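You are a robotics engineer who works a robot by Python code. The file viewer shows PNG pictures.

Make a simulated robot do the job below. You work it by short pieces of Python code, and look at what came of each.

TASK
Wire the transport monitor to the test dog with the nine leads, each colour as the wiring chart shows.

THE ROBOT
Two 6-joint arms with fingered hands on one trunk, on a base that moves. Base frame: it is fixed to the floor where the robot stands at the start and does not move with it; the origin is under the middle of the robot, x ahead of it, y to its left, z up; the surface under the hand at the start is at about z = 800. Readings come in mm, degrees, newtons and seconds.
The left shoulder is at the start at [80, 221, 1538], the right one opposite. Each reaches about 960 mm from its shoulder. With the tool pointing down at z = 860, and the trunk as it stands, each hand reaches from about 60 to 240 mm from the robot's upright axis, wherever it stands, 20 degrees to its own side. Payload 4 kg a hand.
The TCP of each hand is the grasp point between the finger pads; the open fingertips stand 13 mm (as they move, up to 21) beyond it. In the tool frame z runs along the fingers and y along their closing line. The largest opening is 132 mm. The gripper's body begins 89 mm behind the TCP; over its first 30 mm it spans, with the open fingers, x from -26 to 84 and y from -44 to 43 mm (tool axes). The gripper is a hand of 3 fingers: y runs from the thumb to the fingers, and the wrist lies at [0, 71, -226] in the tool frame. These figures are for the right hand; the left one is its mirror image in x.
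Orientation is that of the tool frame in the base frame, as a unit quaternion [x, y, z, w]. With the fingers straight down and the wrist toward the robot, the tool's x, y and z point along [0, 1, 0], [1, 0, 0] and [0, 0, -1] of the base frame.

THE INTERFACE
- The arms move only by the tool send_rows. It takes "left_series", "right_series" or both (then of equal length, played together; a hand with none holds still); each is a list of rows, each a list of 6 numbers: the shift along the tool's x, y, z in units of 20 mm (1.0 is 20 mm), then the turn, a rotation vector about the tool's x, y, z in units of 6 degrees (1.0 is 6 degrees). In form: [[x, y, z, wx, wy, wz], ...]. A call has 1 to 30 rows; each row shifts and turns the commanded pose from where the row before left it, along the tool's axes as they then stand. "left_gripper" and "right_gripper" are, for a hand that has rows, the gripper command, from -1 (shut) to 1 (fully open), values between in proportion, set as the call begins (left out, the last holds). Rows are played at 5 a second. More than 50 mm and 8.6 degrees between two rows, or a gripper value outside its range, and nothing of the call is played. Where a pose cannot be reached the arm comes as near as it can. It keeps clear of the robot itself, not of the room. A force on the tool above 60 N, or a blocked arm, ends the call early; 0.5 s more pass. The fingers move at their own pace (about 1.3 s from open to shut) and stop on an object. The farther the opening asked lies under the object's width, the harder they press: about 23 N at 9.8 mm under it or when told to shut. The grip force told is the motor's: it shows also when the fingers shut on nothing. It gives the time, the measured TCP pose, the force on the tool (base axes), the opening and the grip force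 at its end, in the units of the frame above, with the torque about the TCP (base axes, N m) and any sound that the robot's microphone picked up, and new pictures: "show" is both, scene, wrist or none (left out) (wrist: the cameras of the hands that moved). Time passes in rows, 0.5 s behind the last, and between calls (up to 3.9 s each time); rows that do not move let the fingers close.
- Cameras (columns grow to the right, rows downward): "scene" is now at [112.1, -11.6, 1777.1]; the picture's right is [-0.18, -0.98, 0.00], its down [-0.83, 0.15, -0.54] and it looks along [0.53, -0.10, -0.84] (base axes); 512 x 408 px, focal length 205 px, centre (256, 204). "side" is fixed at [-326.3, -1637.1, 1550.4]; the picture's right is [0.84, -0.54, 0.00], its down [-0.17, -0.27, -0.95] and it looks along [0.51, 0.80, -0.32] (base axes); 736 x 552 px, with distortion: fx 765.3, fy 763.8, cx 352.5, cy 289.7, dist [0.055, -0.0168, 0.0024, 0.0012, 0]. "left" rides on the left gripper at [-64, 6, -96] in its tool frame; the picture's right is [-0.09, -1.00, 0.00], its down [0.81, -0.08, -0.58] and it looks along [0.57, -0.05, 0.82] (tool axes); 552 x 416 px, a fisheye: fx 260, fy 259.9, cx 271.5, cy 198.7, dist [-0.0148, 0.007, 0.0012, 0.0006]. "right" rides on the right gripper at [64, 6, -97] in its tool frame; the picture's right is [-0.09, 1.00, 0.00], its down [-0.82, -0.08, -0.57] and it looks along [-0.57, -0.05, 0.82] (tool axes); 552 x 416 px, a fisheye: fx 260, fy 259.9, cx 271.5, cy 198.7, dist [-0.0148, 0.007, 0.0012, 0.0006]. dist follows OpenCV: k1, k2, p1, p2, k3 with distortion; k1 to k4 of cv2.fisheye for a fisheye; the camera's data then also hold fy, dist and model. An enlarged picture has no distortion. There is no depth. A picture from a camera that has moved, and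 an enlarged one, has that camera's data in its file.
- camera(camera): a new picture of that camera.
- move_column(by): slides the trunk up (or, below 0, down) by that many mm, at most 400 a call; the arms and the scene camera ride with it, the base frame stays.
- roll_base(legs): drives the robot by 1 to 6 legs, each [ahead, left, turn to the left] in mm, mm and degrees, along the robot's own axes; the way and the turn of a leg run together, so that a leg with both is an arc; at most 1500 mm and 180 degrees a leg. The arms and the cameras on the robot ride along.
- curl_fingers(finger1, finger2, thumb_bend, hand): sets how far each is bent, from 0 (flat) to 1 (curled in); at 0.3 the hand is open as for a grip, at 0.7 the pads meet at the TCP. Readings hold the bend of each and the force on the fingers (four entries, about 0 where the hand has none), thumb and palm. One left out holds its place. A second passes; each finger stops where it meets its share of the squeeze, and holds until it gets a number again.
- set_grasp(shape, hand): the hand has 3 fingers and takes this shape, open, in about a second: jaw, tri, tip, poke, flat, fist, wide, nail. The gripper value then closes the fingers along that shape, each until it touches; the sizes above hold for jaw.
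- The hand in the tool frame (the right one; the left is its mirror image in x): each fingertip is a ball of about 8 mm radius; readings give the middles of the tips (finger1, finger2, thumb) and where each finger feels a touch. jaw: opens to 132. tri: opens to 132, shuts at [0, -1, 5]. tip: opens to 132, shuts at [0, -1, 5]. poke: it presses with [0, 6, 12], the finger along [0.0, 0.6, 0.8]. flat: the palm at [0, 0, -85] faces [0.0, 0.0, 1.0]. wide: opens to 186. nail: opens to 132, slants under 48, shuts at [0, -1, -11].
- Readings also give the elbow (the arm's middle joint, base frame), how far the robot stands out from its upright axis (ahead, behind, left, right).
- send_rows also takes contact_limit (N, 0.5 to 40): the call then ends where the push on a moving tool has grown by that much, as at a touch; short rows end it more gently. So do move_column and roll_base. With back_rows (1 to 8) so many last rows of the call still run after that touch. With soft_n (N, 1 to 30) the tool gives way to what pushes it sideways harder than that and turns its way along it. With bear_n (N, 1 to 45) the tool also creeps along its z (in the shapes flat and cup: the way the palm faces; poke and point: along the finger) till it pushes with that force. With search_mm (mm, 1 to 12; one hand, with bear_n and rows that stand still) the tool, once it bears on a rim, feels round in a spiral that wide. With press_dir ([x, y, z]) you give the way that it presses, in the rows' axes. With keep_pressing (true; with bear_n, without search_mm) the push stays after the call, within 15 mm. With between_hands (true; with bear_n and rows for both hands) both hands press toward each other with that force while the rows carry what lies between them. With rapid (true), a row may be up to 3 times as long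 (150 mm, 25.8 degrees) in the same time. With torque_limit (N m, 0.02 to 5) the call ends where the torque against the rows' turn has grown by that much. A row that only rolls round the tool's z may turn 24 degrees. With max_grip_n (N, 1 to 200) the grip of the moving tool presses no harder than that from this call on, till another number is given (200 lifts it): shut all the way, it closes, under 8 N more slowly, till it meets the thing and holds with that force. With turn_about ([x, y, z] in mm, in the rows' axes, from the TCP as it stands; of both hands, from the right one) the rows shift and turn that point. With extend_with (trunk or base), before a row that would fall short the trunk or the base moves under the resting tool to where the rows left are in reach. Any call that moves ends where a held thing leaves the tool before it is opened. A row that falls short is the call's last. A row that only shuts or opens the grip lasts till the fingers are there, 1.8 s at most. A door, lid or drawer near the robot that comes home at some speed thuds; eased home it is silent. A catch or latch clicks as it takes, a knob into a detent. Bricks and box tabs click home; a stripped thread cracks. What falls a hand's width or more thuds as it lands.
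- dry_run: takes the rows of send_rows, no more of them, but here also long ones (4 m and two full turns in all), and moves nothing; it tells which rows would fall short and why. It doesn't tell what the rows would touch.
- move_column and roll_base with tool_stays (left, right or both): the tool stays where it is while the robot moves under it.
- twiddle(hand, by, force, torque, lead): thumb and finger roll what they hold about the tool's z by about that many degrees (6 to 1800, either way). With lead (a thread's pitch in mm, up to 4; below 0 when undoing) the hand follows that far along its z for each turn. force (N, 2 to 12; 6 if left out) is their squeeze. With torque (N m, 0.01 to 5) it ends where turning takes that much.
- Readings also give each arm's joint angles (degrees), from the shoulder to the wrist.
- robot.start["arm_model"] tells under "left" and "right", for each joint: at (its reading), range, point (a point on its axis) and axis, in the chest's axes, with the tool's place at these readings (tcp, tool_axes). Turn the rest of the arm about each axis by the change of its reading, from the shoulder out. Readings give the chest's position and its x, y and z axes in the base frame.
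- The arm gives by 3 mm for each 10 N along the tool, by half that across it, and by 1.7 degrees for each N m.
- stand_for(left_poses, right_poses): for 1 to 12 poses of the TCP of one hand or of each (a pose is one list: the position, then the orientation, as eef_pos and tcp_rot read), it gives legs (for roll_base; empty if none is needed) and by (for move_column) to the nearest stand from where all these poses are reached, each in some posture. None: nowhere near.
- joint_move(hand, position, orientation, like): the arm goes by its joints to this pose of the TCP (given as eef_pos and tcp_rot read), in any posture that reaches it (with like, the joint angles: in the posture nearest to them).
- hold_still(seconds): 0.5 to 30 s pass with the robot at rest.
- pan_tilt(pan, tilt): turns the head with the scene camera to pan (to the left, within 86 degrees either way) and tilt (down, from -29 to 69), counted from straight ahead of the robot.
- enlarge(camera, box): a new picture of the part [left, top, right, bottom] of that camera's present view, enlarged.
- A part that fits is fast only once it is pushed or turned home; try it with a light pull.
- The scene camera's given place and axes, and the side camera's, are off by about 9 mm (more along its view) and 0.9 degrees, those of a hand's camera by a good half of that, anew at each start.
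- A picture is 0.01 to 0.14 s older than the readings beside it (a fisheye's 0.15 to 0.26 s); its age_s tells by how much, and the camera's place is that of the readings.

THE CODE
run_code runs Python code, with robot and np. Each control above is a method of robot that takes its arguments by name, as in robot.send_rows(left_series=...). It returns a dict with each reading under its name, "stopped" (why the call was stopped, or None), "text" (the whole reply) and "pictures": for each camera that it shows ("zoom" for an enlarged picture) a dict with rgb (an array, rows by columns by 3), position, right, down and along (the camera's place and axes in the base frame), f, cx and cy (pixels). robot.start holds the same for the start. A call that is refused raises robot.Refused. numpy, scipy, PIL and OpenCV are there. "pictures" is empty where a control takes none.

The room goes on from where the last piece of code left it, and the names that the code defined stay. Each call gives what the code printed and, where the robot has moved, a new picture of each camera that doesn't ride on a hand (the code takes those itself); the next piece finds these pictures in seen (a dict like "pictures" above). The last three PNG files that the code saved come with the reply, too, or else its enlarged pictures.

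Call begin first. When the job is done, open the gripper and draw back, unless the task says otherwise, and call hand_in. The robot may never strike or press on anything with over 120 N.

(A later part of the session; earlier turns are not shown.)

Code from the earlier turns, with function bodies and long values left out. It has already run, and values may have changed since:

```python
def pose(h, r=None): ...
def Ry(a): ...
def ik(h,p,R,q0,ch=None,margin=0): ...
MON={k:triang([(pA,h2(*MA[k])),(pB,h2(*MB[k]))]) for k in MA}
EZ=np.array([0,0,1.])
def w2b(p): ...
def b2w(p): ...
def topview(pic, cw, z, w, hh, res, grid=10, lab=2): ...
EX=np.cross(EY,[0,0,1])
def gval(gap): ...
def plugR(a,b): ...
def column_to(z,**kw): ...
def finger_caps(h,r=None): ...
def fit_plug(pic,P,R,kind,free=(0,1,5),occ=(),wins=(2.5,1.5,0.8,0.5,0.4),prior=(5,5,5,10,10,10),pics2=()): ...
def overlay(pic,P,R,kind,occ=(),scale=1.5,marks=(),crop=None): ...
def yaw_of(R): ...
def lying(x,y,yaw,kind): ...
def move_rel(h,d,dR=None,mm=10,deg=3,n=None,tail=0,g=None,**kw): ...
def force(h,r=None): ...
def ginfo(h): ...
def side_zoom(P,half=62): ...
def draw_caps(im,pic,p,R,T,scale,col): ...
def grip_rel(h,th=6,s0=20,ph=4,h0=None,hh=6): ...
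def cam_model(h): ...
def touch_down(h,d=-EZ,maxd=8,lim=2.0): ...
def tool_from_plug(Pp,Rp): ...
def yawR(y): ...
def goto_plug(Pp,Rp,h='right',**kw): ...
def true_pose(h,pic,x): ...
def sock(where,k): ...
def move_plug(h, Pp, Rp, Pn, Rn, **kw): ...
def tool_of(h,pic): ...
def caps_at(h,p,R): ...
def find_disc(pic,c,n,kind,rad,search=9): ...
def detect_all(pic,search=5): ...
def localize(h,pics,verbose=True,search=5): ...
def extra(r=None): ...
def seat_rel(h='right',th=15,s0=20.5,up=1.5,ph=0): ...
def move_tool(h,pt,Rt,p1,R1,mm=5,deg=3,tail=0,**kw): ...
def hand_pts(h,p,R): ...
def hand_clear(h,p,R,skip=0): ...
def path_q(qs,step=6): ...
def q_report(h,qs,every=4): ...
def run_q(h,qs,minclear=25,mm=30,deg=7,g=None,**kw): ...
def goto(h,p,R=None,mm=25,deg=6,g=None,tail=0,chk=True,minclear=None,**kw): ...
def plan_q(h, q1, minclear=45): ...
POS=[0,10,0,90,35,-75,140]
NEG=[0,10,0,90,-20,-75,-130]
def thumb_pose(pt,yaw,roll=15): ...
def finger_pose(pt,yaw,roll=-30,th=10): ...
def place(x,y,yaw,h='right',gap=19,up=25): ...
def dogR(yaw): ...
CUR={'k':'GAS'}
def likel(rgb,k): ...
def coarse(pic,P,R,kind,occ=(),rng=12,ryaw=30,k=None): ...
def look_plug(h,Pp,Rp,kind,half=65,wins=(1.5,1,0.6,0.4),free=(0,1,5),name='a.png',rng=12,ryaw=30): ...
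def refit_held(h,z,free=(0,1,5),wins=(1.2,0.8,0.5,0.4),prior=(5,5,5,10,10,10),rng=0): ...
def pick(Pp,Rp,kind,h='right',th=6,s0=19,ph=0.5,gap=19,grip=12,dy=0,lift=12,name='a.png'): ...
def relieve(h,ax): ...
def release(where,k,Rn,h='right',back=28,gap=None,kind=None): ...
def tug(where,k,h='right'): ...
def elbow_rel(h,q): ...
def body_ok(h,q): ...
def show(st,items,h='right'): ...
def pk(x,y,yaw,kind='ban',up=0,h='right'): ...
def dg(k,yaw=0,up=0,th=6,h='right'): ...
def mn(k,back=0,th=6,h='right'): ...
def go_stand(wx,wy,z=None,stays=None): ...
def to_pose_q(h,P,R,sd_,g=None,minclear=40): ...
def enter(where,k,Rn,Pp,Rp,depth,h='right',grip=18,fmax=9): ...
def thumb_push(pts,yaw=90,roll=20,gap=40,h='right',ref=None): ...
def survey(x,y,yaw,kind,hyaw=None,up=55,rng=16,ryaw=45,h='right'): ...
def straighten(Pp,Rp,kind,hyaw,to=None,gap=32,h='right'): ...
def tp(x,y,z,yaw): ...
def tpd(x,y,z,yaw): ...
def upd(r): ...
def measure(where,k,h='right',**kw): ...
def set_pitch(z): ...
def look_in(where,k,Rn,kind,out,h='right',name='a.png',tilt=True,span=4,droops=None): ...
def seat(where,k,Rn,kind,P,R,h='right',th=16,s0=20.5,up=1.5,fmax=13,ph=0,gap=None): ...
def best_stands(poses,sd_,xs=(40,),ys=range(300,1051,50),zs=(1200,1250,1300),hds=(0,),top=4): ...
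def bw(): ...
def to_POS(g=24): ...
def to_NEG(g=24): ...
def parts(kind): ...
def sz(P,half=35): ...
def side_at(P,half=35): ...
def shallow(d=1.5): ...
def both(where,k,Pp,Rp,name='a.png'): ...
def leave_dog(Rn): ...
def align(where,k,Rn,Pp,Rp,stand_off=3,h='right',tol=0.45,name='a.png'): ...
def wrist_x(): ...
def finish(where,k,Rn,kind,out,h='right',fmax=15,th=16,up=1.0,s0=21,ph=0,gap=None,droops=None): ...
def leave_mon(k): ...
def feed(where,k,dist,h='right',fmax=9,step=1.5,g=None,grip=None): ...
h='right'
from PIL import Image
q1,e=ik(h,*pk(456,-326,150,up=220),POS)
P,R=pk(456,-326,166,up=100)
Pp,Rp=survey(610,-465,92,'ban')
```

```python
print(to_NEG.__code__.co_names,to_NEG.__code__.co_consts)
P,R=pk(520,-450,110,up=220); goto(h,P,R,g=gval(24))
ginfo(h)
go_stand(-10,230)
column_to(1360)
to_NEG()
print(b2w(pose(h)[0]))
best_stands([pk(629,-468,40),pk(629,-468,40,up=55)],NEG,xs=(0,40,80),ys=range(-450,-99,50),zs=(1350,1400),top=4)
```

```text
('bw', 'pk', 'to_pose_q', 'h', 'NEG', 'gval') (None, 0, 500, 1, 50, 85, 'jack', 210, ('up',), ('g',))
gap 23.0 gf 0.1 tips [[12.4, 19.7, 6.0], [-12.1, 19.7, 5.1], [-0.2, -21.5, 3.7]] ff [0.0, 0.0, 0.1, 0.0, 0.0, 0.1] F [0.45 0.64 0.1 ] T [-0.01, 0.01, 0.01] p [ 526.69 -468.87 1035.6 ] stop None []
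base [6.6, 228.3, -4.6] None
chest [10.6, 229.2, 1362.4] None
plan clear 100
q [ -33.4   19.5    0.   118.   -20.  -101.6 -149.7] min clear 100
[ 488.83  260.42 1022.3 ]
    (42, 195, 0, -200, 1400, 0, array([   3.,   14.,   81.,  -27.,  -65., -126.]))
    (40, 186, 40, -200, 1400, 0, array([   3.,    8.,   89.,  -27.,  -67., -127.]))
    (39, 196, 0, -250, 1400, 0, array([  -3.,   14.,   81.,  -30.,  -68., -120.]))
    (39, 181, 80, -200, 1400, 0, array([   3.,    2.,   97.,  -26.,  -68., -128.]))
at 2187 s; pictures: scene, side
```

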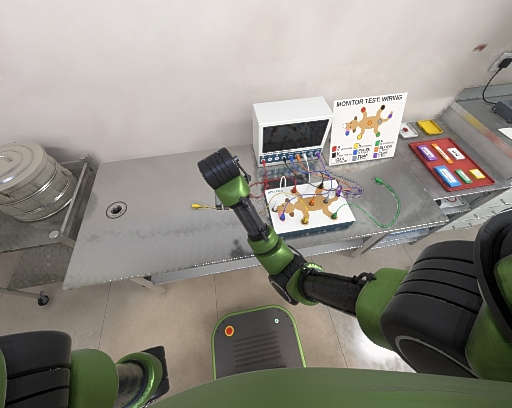

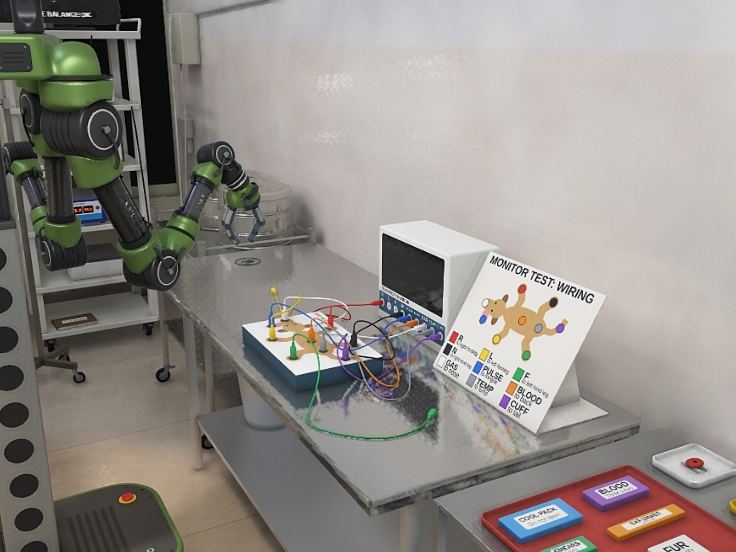

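```python
column_to(1400)
go_stand(10,-220)
q1,e=ik(h,*pk(629,-468,40,up=200),NEG); print(q1,e)
run_q(h,[q1],mm=20,deg=6)
P,R=pk(629,-468,40,up=100); goto(h,P,R,g=gval(24))
Pp,Rp=survey(629,-468,40,'ban')
```

```text
chest [10.3, 230.6, 1397.5] None
base [-7.3, -214.0, -5.0] None
[   1.13   20.99    0.    106.47  -25.31  -95.09 -138.69] 0.010402255749359424
q [   1.2   20.8    0.   106.5  -25.3  -94.8 -138.9] min clear 187
plug [ 627.23 -472.6   806.  ] yaw 38.4 score 0.83 inl 0.93 168 cam-eef [-1.74 -0.59  0.61]
at 2198 s; pictures: scene, side, a.png
```

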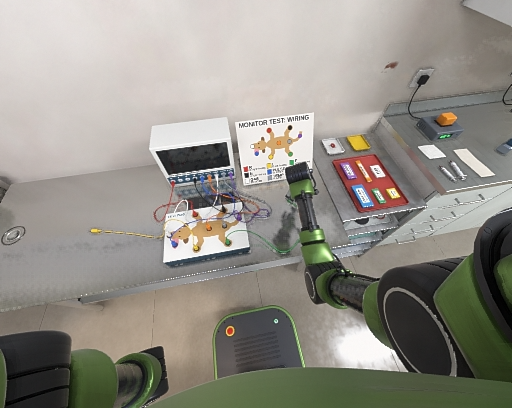

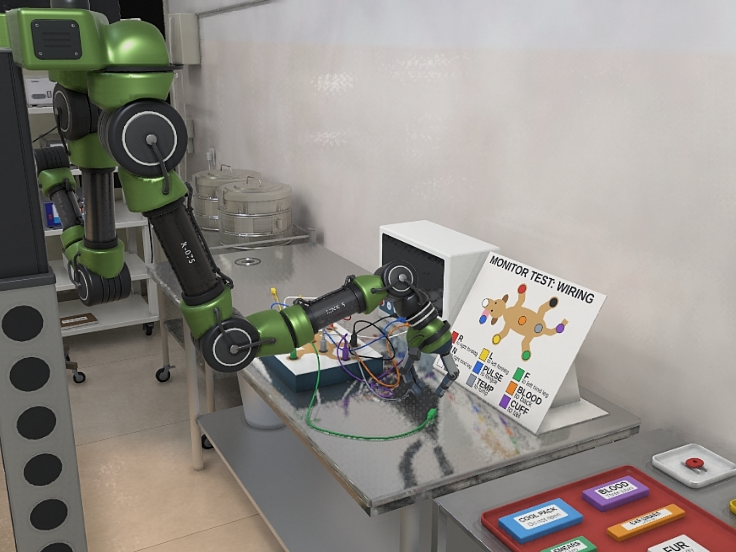

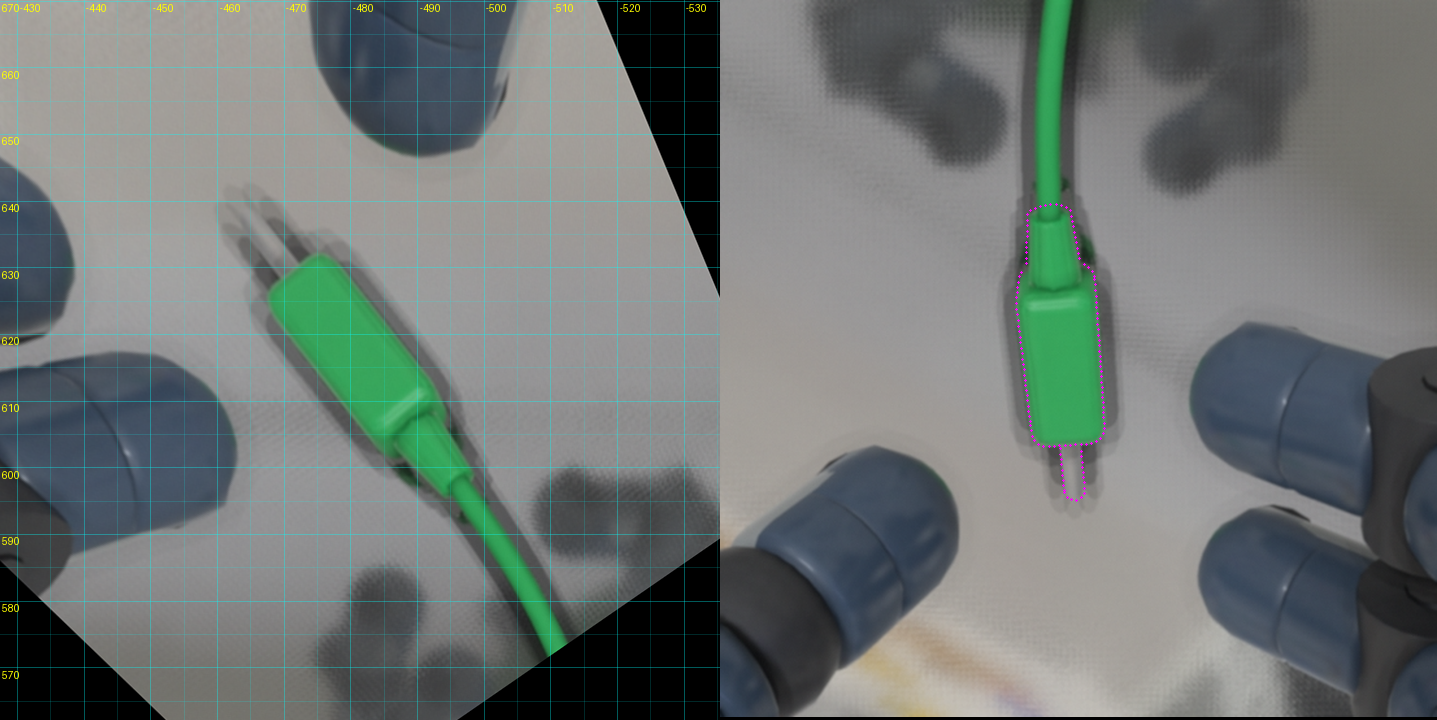

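```python
r=pick(Pp,Rp,'ban',s0=17.5)
show((10,-220,1400),[('a',tp(660,-450,900,30),NEG),('b',tp(690,-420,1000,15),NEG)])
show((40,245,1300),[('sock',tp(808,-15,850,0),NEG),('pre',tp(770,-15,850,0),NEG),('up',tp(740,-15,950,0),NEG)])
```

```text
plug [ 630.01 -470.89  806.  ] yaw 38.4 score 0.84 inl 0.89 164 cam-eef [0.46 0.09 1.05]
gap 20.6 gf 0.0 tips [[11.6, 17.6, 4.8], [-11.6, 17.3, 5.2], [0.6, -18.8, 4.4]] ff [1.0, 0.0, 0.0, 0.1, 0.0, 0.1] F [0.44 0.1  1.15] T [0.0, -0.02, 0.01] p [ 616.27 -482.86  816.2 ] stop None [('right_touch', [[15.6, 16.4, 13.9], None, None])]
gap 10.5 gf 11.6 tips [[11.7, 12.0, 4.8], [-12.4, 11.3, 4.7], [-0.1, -13.2, 3.1]] ff [5.0, 5.4, 0.0, 0.0, 10.6, 0.0] F [-0.13  0.05  0.32] T [0.01, -0.01, -0.01] p [ 616.8  -483.22  816.7 ] stop None [('right_touch', [[9.7, 6.8, 5.4], [-11.1, 4.6, 3.1], [0.1, -5.7, 3.9]])]
held t [-17.69  -1.91  11.69] axis [-0.99 -0.08  0.1 ] moved [-0.87 -2.16  0.07] inl 0.72 99
gap 10.5 gf 12.1 tips [[11.7, 12.0, 4.8], [-12.4, 11.3, 4.7], [-0.1, -13.2, 3.1]] ff [5.2, 5.5, 0.0, 0.0, 10.5, 0.0] F [-0.18 -0.05  0.17] T [0.0, 0.01, 0.03] p [ 614.56 -482.81  827.9 ] stop None [('right_touch', [[9.8, 7.2, 5.0], [-10.4, 5.4, 3.1], [0.0, -5.8, 4.2]])]
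held t [-17.67  -2.03  11.69] axis [-0.99 -0.09  0.1 ] moved [ 0.02 -0.12 -0.  ] inl 0.73 99
stand (10, -220, 1400)
    a [  -3.   19.   89.  -30.  -82. -123.] err 0.2 margin 33 arm 214 body 226
    b [  -8.   31.   88.  -38. -101. -114.] err 0.0 margin 14 arm 235 body 289
stand (40, 245, 1300)
    sock [ -3.  47.  52. -39. -91. -94.] err 0.0 margin 24 arm 14 body 363
    pre [ -3.  39.  66. -40. -96. -98.] err 0.0 margin 19 arm 49 body 329
    up [  -3.   39.   83.  -42. -109. -109.] err 0.0 margin 6 arm 122 body 330
at 2207 s; pictures: scene, side, a.png
```

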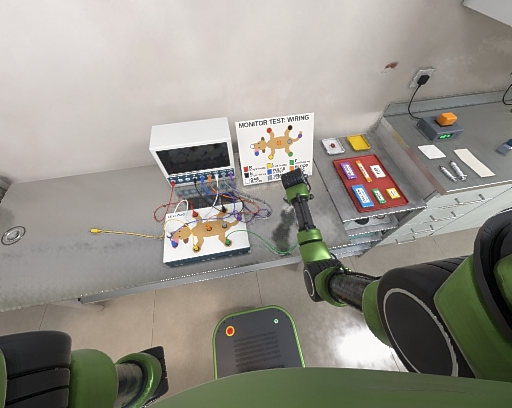

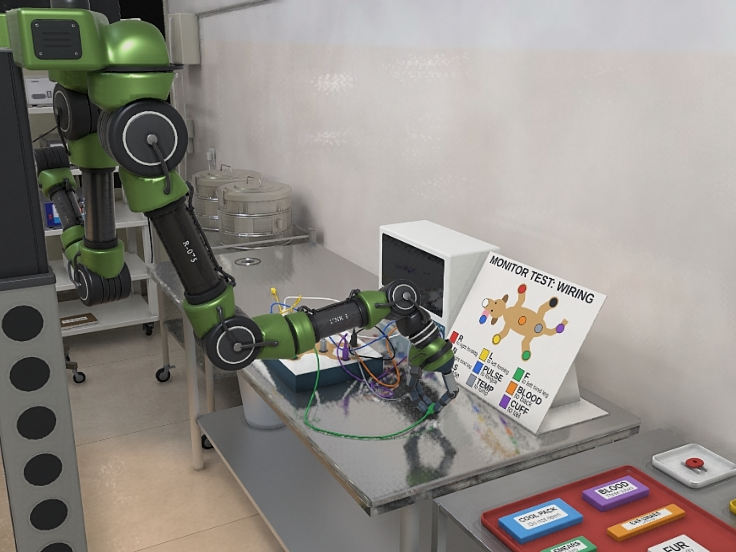

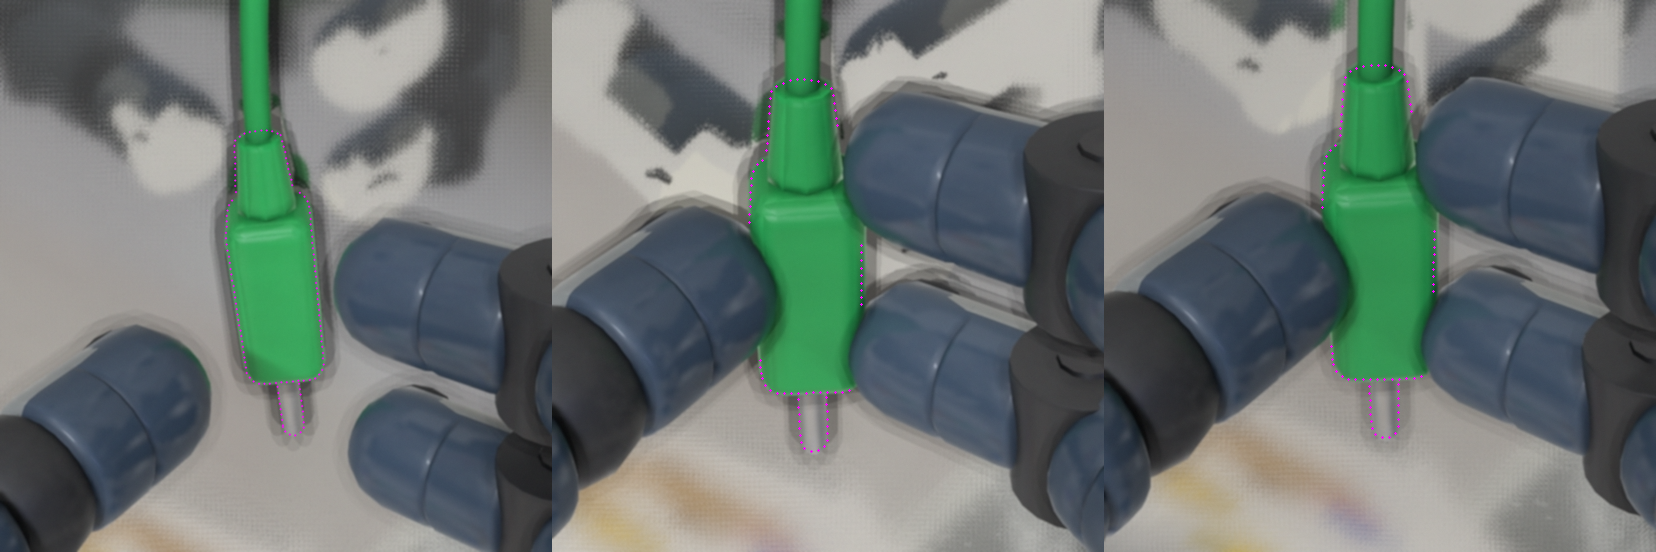

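```python
goto_plug(w2b([650,-460,900]), yawR(30))
goto_plug(w2b([690,-450,1000]), yawR(10))
ginfo(h)
column_to(1480)
go_stand(20,20)
ginfo(h)
z=side_at(w2b([600,-200,920]),160)
```

```text
gap 9.9 gf 11.8 tips [[11.7, 12.0, 4.8], [-12.4, 11.3, 4.7], [-0.1, -13.2, 3.1]] ff [5.1, 5.0, 0.1, 0.0, 10.1, 0.0] F [ 0.22 -0.18 -0.6 ] T [-0.01, -0.02, 0.0] p [ 670.23 -451.61 1009.3 ] stop None [('right_touch', [[10.0, 7.3, 4.9], [-11.2, 4.9, 5.9], [-0.7, -5.9, 4.3]])]
chest [-6.5, -213.2, 1480.1] None
base [21.8, 23.2, -5.1] None
gap 10.3 gf 12.2 tips [[12.2, 12.0, 4.1], [-12.4, 11.3, 4.7], [-0.1, -13.2, 3.1]] ff [6.0, 5.0, 0.0, 0.0, 11.1, 0.1] F [ 0.72 -0.24  0.  ] T [-0.05, 0.02, 0.02] p [ 680.58 -212.47 1093.  ] stop None [('right_touch', [[10.2, 5.4, 3.9], [-10.9, 5.4, 5.0], [0.3, -6.8, 5.0]])]
at 2214 s; pictures: scene, side, 2205_zoom.png
```

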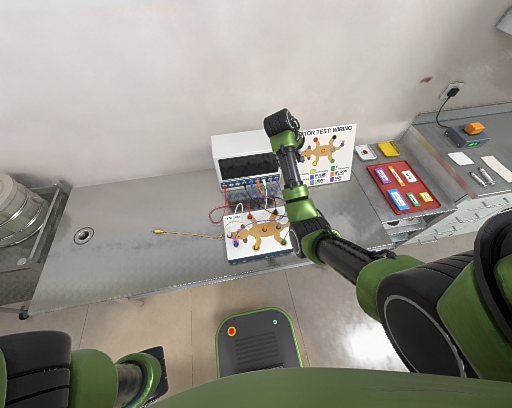

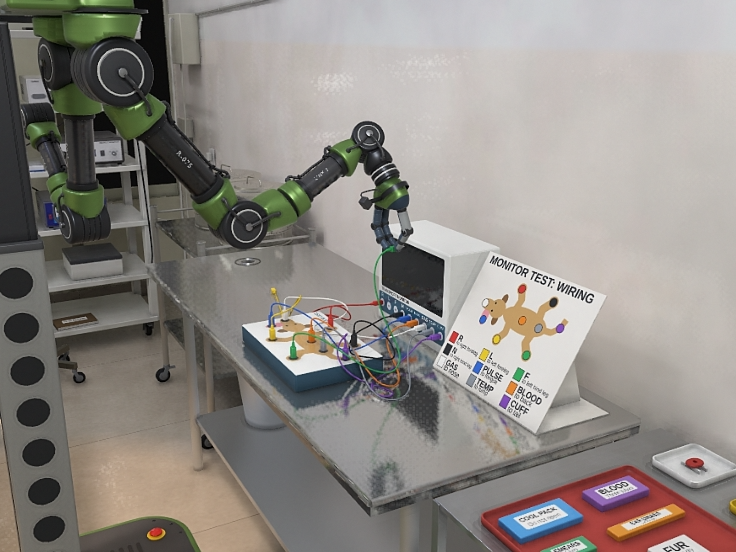

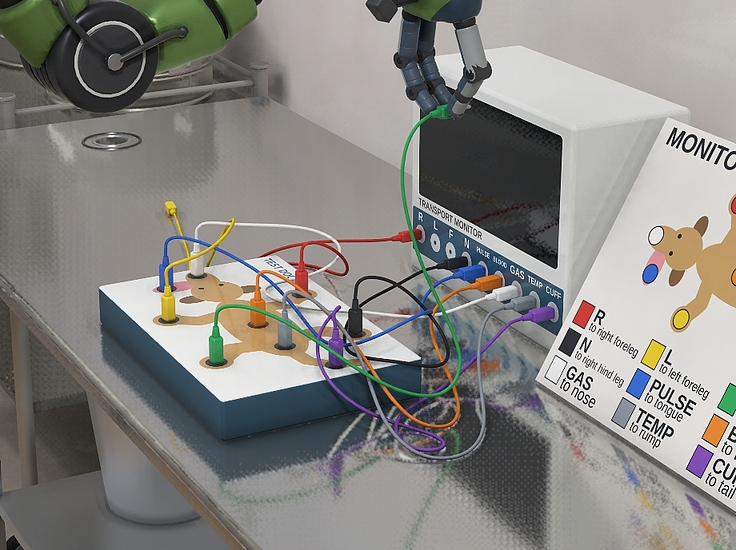

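```python
go_stand(40,225)
ginfo(h)
goto_plug(w2b([735,-15,1075]), yawR(0))
column_to(1360)
ginfo(h); print(wrist_x())
z=side_at(w2b([680,-100,900]),130)
```

```text
base [57.2, 221.7, -5.3] None
gap 10.3 gf 11.6 tips [[12.2, 12.0, 4.1], [-12.4, 11.3, 4.7], [-0.1, -13.2, 3.1]] ff [6.1, 5.1, 0.1, 0.0, 11.2, 0.0] F [ 0.59  0.15 -0.2 ] T [-0.01, 0.03, -0.01] p [ 700.55  -11.95 1091.2 ] stop None [('right_touch', [[10.3, 6.5, 4.5], [-11.1, 4.7, 4.5], [-0.4, -7.7, 3.3]])]
chest [61.9, 221.7, 1361.5] None
gap 9.6 gf 12.3 tips [[12.2, 12.0, 4.1], [-11.7, 9.6, 4.6], [-0.1, -12.7, 4.2]] ff [5.4, 5.2, 0.0, 0.0, 10.7, 0.0] F [-0.8  -0.07 -0.4 ] T [0.02, -0.02, -0.04] p [716.83 -15.53 965.2 ] stop None [('right_touch', [[9.7, 5.4, 4.0], [-10.4, 4.7, 4.7], [0.2, -7.5, 4.6]])]
[ 687.97   50.95 1190.73]
at 2220 s; pictures: scene, side, 2210_zoom.png
```

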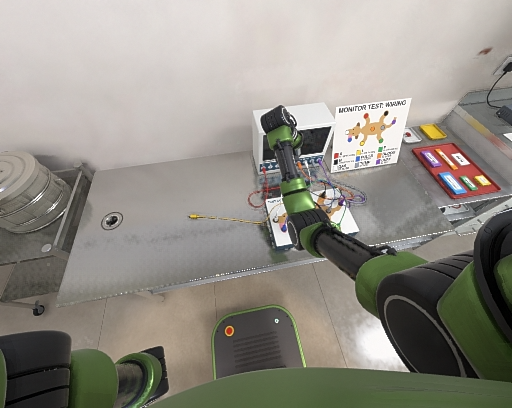

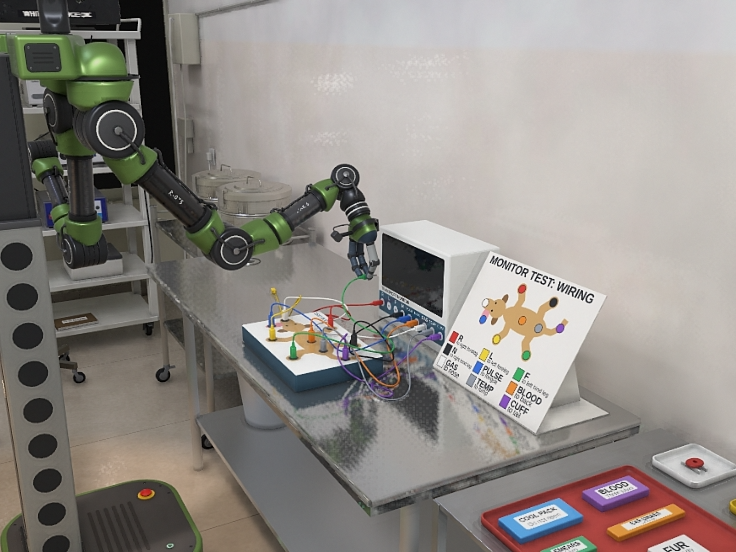

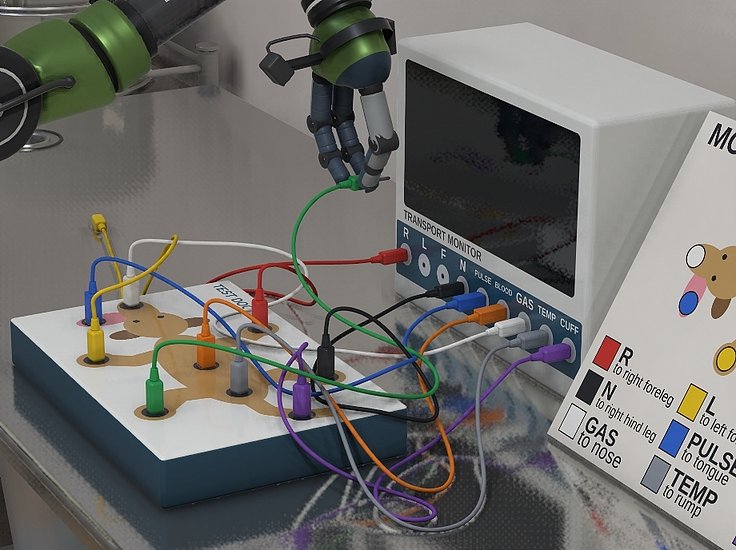

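```python
k='F'; CUR['k']=k; L=14.3
goto_plug(w2b([755,-15,920]), yawR(0))
go_stand(40,245,stays='right')
column_to(1300,tool_stays='right')
Rn=plugR(EX,EZ); Rt_=Rn@Ry(-3)
shallow(1.2)
goto_plug(MON[k]-EX*20-Rt_[:,0]*L+EZ*30,Rt_)
goto_plug(MON[k]-EX*18-Rt_[:,0]*L,Rt_,tail=3,mm=5)
ginfo(h); print(wrist_x())
Pp,Rp,tip=measure('m',k,wins=(3,2,1,0.5,0.4))
both('m',k,Pp,Rp)
```

```text
base [64.6, 237.8, -5.2] None
chest [65.6, 240.1, 1302.9] None
gap 10.1 gf 12.1 tips [[12.2, 12.0, 4.1], [-12.0, 11.0, 4.9], [0.5, -12.7, 2.8]] ff [5.4, 5.5, 0.0, 0.0, 11.1, 0.0] F [ 0.26 -0.3  -0.04] T [0.0, -0.04, 0.03] p [756.01 -12.38 858.4 ] stop None [('right_touch', [[10.0, 6.7, 4.5], [-10.3, 5.0, 5.1], [0.1, -7.1, 4.1]])]
[ 714.35   54.77 1081.72]
loc ['mF', 'mF*'] [-0.83 -0.63 -1.17] [-0.01  0.04 -0.01 -0.38 -0.39] sd [1.1  0.36 0.85] rms 0.53
held t [-16.48  -2.05  10.45] axis [-0.99 -0.09  0.1 ] moved [ 0.35 -0.02 -0.04] inl 0.79 82
socket - tip (work) [20.03  0.03 -2.04] axis [ 1.   -0.    0.05] top [-0.05  0.    1.  ] cam-eef [-0.04 -0.81  0.5 ]
at 2226 s; pictures: scene, side, a.png
```

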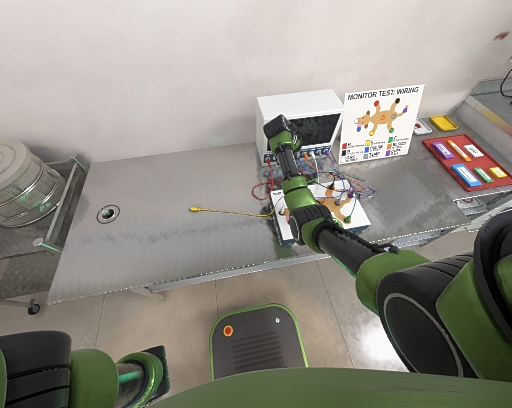

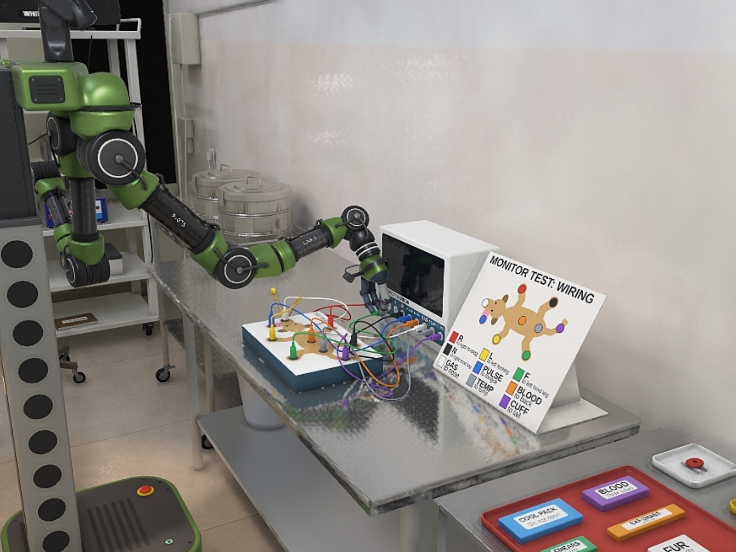

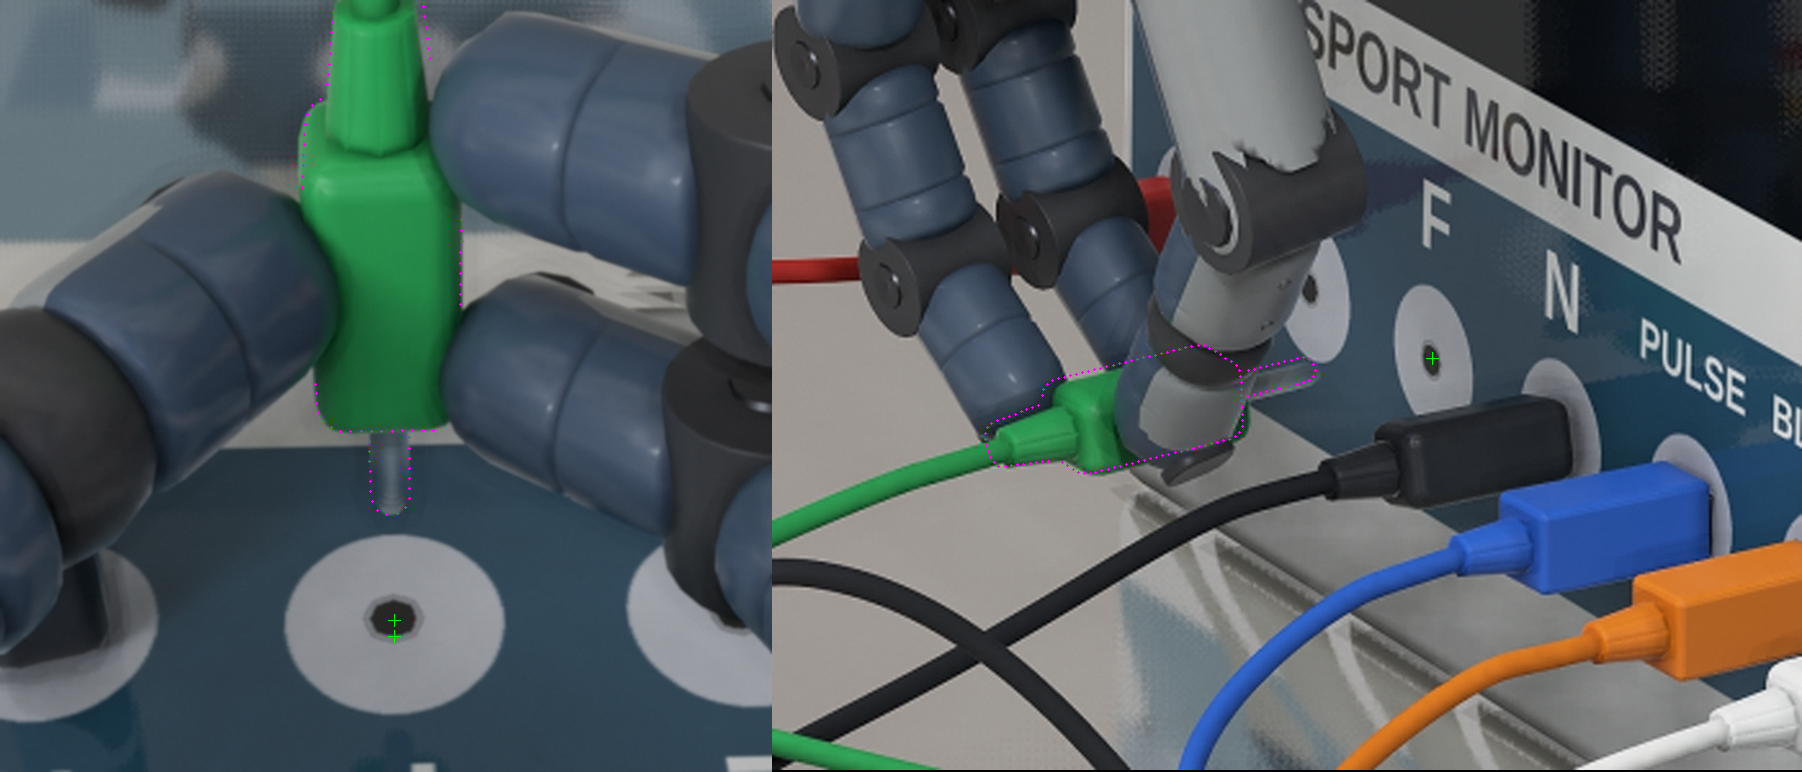

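```python
res=enter('m',k,Rt_,Pp,Rp,depth=7.5,grip=16,fmax=7)
print(wrist_x())
```

```text
loc ['mF', 'mF*'] [-1.2  -0.57 -1.49] [-0.    0.04 -0.01 -0.42 -0.36] sd [1.14 0.33 0.98] rms 0.61
held t [-16.55  -2.08  10.46] axis [-0.99 -0.09  0.1 ] moved [-0.08 -0.03  0.01] inl 0.83 84
socket - tip (work) [ 1.68 -0.62  0.16] axis [ 1.   -0.    0.05] top [-0.05  0.    1.  ] cam-eef [-0.35  0.04 -0.88]
loc ['mF', 'mF*'] [-0.49 -0.83 -0.6 ] [-0.01  0.02 -0.02 -0.37 -0.38] sd [0.98 0.33 0.83] rms 0.45
held t [-16.56  -2.08  10.46] axis [-0.99 -0.09  0.1 ] moved [-0.01 -0.    0.  ] inl 0.86 84
socket - tip (work) [ 3.07  0.34 -0.1 ] axis [ 1.   -0.    0.05] top [-0.05 -0.01  1.  ] cam-eef [-0.57 -0.72  1.37]
feed (mm, axial N, side N) [(1.5, -0.1, 0.3), (3.0, -0.4, 0.5), (4.5, -0.3, 0.1), (6.0, 1.5, 0.2), (6.6, 2.8, 0.2)]
loc ['mF*'] [-0.48 -0.26 -0.55] [-0.    0.02 -0.01  0.    0.  ] sd [0.95 0.32 0.85] rms 0.21
held t [-16.38  -1.99  10.44] axis [-0.99 -0.09  0.1 ] moved [ 0.18  0.09 -0.02] inl 0.79 87
socket - tip (work) [-3.74  0.11  0.04] axis [ 1.   -0.    0.05] top [-0.05 -0.01  1.  ] cam-eef [-0.43 -0.12  1.06]
feed (mm, axial N, side N) [(1.5, 3.8, 0.3), (3.0, 3.6, 0.5), (4.5, 5.1, 0.7), (5.8, 6.4, 1.3)]
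gap 10.3 gf 16.4 tips [[11.8, 11.5, 4.5], [-11.6, 10.6, 5.0], [0.5, -12.7, 2.8]] ff [8.0, 7.8, 0.1, 0.0, 14.5, 0.0] F [-6.36  0.16  1.25] T [0.01, 0.06, -0.01] p [784.2  -13.31 858.7 ] stop None [('right_touch', [[10.2, 7.0, 4.6], [-11.3, 5.3, 4.0], [-0.1, -7.8, 2.4]])]
loc ['mF*'] [ 0.04 -0.27  0.04] [-0.   -0.   -0.01  0.    0.  ] sd [0.9  0.31 0.84] rms 0.08
held t [-15.58  -1.79  10.36] axis [-0.97 -0.08  0.22] moved [ 0.8   0.2  -0.08] inl 0.72 85
socket - tip (work) [-6.99  0.03  1.17] axis [ 1.    0.01 -0.06] top [ 0.06 -0.01  1.  ] cam-eef [-0.26 -0.3  -1.2 ]
[ 743.23   52.13 1082.66]
at 2239 s; pictures: scene, side, a.png
```

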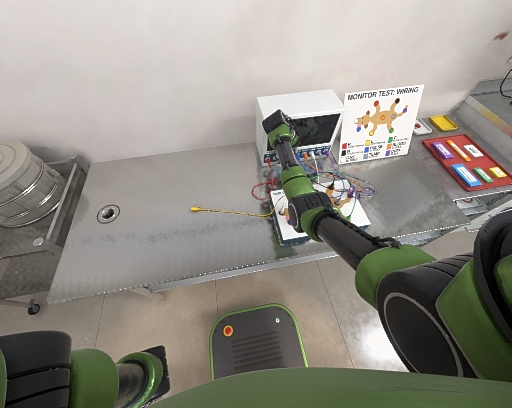

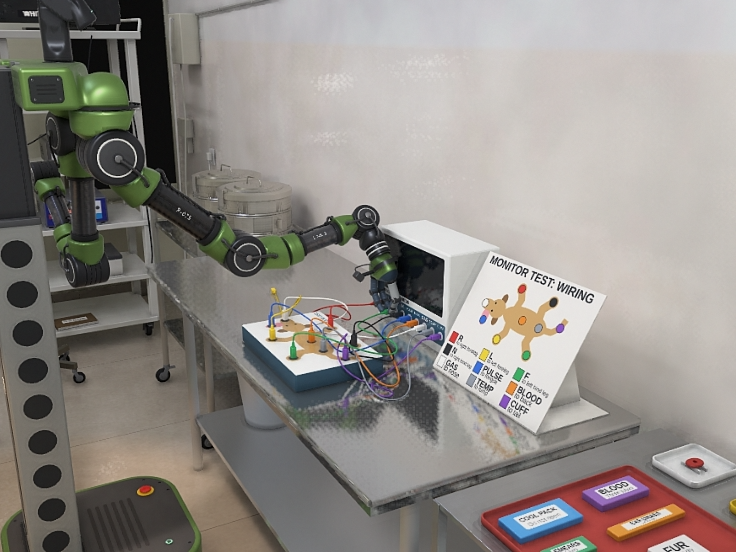

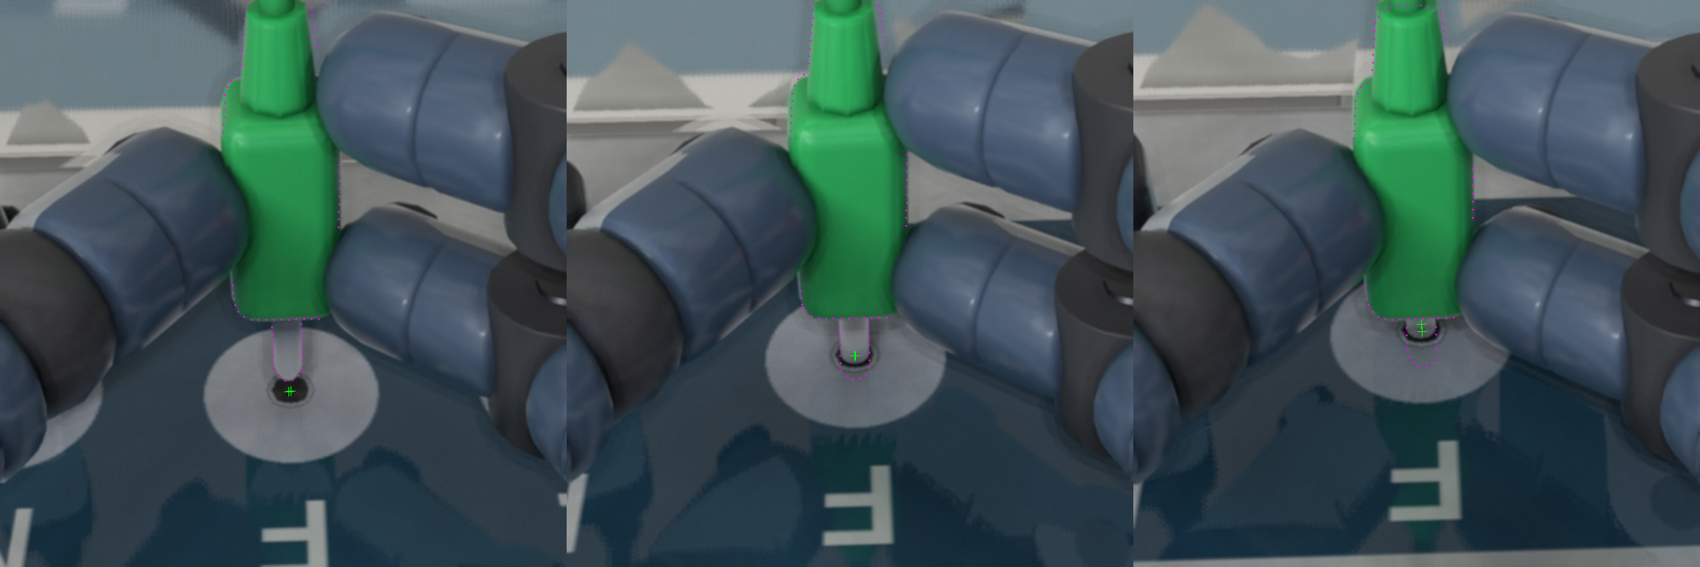

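```python
out=finish('m',k,Rn,'ban',out=L-7.3,fmax=22,gap=16.5,up=1.5,droops=[-2,0,-4])
print(out, wrist_x())
```

```text
loc ['mF*'] [-0.1   0.74 -0.08] [0.02 0.   0.01 0.   0.  ] sd [0.85 0.35 0.91] rms 0.21
[(-2, 0.74, 6.0), (0, 0.79, 6.5), (-4, 0.7, 5.9)]
stands off 6.48 side -0.24 roll -5 droop 0 yaw 0.1 inl 0.79
loc ['mF*'] [ 0.3 -0.2  0.4] [-0.01 -0.01 -0.    0.    0.  ] sd [0.95 0.39 0.81] rms 0.15
gap 15.7 gf 0.1 tips [[11.4, 15.7, 4.6], [-12.5, 15.4, 4.6], [0.1, -17.3, 4.3]] ff [0.0, 0.0, 0.0, 0.1, 0.0, 0.0] F [-0.41  0.04  0.36] T [-0.02, -0.01, -0.01] p [779.75 -11.79 854.3 ] stop None []
gap 8.2 gf 20.0 tips [[11.8, 11.4, 5.0], [-11.5, 13.0, 5.2], [0.0, -10.0, 3.0]] ff [8.4, 10.4, 0.0, 0.0, 18.7, 0.0] F [-0.32  0.03  0.13] T [-0.02, -0.03, 0.07] p [779.65 -11.8  854.1 ] stop None [('right_touch', [[8.6, 6.7, 4.7], [-11.5, 7.1, 5.2], [0.9, -4.7, 2.8]])]
NOTE ['heard: snap']
feed (mm, axial N, side N) [(1.5, 4.8, 0.3), (3.0, 7.7, 0.9), (4.5, 10.3, 0.9), (6.0, 13.1, 0.8), (7.5, 14.9, 0.5), (9.0, 13.5, 0.9), 'snap', (10.5, 13.5, 0.7), (12.0, 16.3, 1.4), (13.5, 16.8, 1.3), (15.0, 21.2, 1.7)]
gap 8.1 gf 19.9 tips [[11.8, 11.4, 5.0], [-11.5, 13.0, 5.2], [0.0, -10.0, 3.0]] ff [16.2, 10.8, 0.0, 0.1, 21.7, 0.0] F [-21.16  -0.1    1.65] T [0.02, 0.13, 0.1] p [787.16 -13.95 853.8 ] stop None [('right_touch', [[8.2, 7.6, 5.2], [-11.4, 6.9, 4.8], [-0.2, -4.0, 3.0]])]
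loc ['mF*'] [-0.22 -0.46 -0.2 ] [-0.01  0.01 -0.01  0.    0.  ] sd [0.92 0.38 0.84] rms 0.15
[(0, 0.74, 0.5)]
stands off 0.47 side -0.12 roll -14 droop 0 yaw -1.5 inl 0.74
sounds [(2260.2, ['heard: snap'])]
0.4719978077500393 [ 713.86   74.32 1092.98]
at 2272 s; pictures: scene, side, a.png
```

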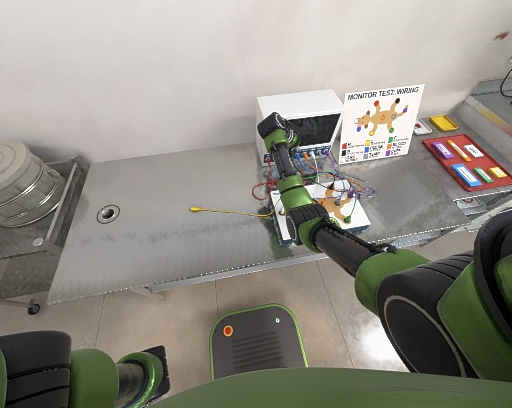

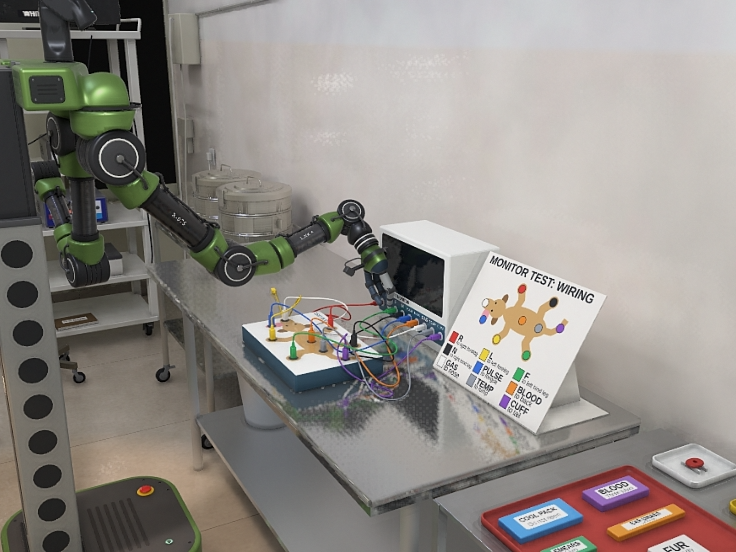

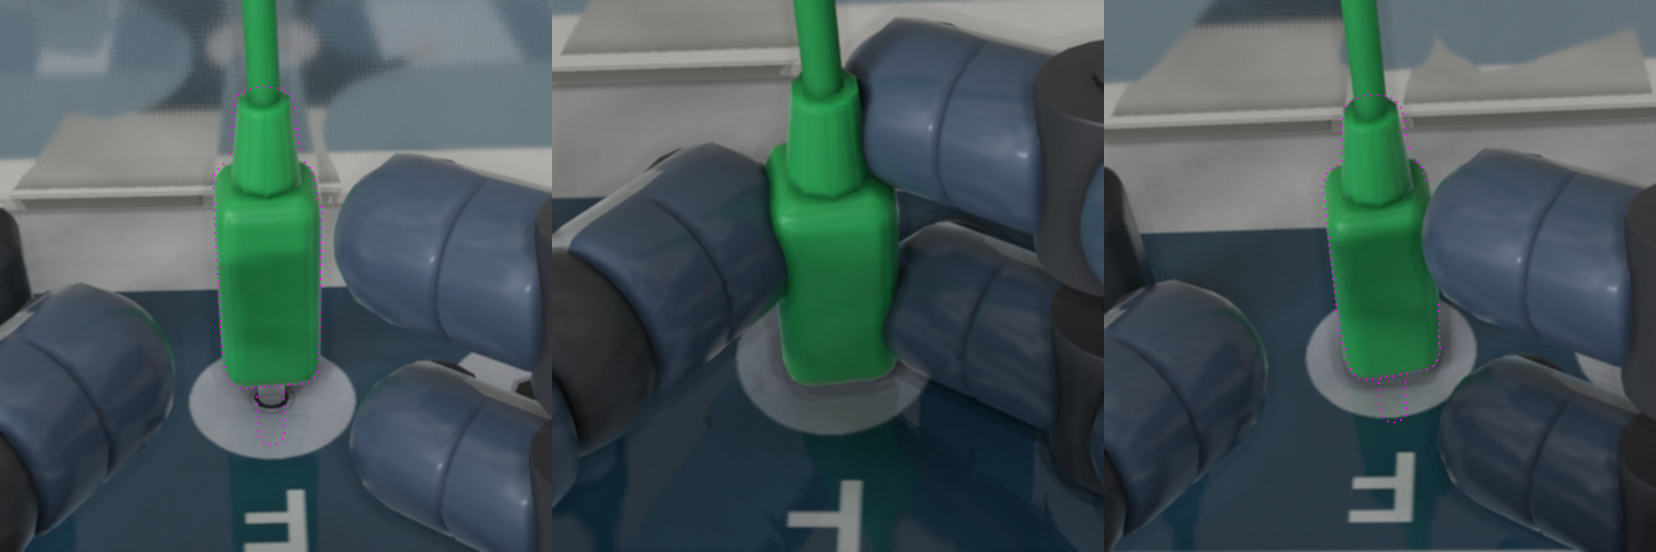

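```python
leave_mon(k)
column_to(1360)
z=side_at(MON['F'],30); Image.fromarray(z['rgb']).save('b.png')
z=side_at(w2b([600,380,806]),60)
tv=topview(z,(600,350),806,300,200,0.4); tv.save('a.png')
Image.fromarray(z['rgb']).save('c.png')
```

```text
chest [66.4, 239.8, 1356.8] None
at 2276 s; pictures: scene, side, b.png, a.png, c.png
```

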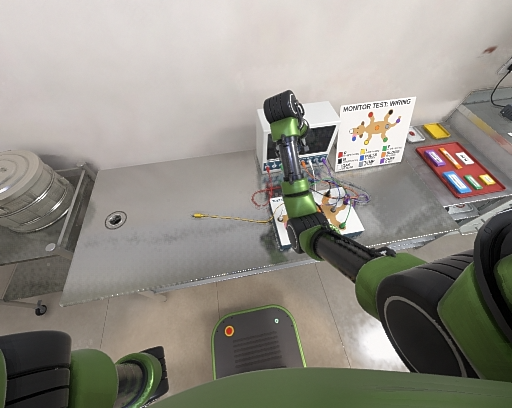

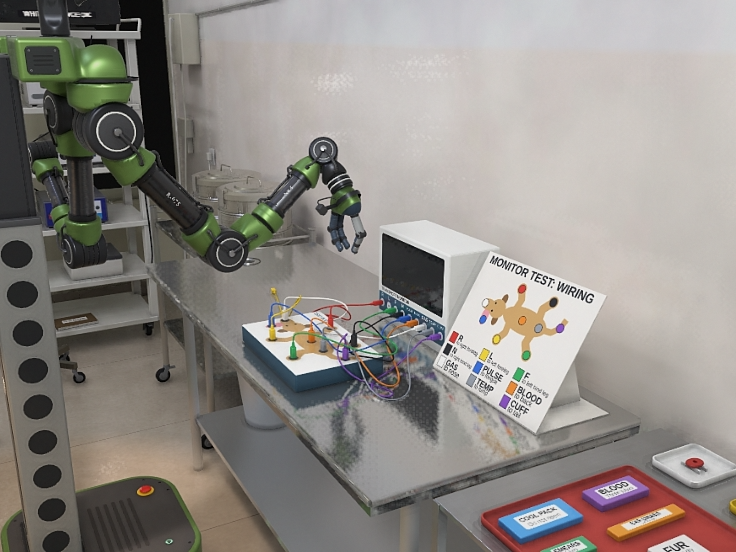

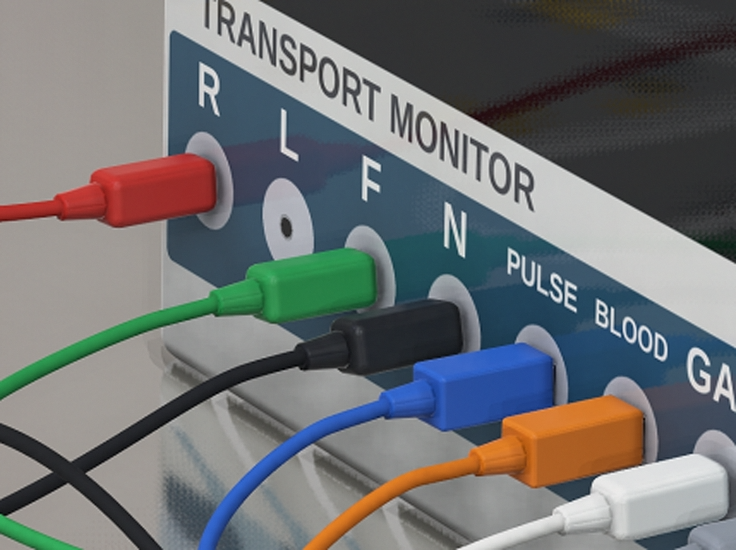

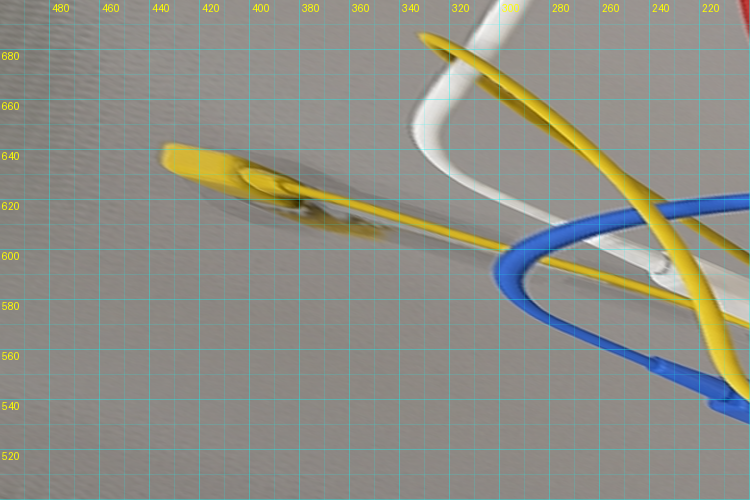

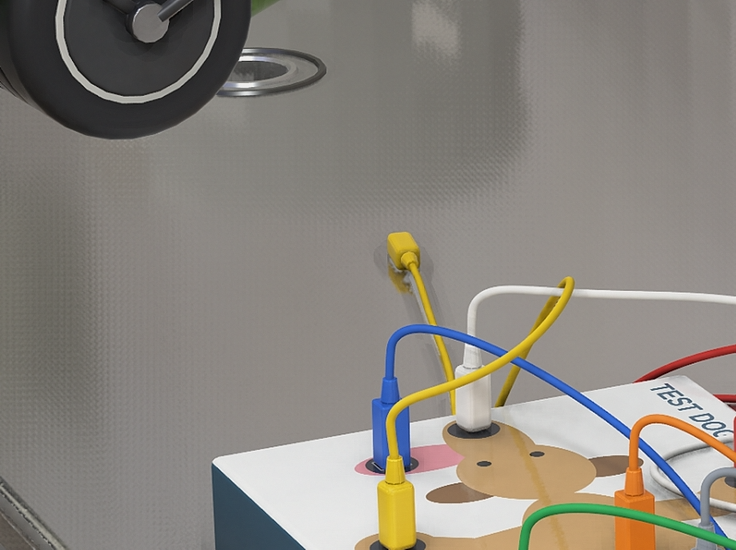

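```python
k='L'; CUR['k']=k; L=14.3
best_stands([pk(632,425,78),pk(632,425,78,up=55)],NEG,xs=(20,60),ys=range(250,551,50),zs=(1300,1360),top=4)
go_stand(40,400)
P,R=pk(632,425,70,up=160); 
q1,e=ik(h,P,R,NEG); print(q1,e)
run_q(h,[q1],mm=20,deg=6)
P,R=pk(632,425,78,up=100); goto(h,P,R,g=gval(24))
Pp,Rp=survey(632,425,78,'ban')
```

```text
(41, 191, 20, 300, 1360, 0, array([ -35.,   29.,   66.,  -27.,  -65., -126.]))
    (39, 182, 60, 250, 1360, 0, array([ -41.,   29.,   66.,  -30.,  -68., -120.]))
    (39, 175, 60, 300, 1360, 0, array([ -37.,   23.,   75.,  -27.,  -69., -125.]))
    (38, 165, 60, 350, 1360, 0, array([ -33.,   18.,   82.,  -25.,  -69., -131.]))
base [75.3, 399.9, -5.2] None
[ -27.06   24.91    0.    100.55  -24.24  -92.65 -139.07] 0.00022877733271917537
q [ -27.    25.     0.   100.3  -24.1  -92.6 -139.1] min clear 139
plug [629.8  416.38 806.  ] yaw 78.4 score 0.81 inl 0.98 172 cam-eef [-1.06 -0.31  0.17]
at 2285 s; pictures: scene, side, a.png
```

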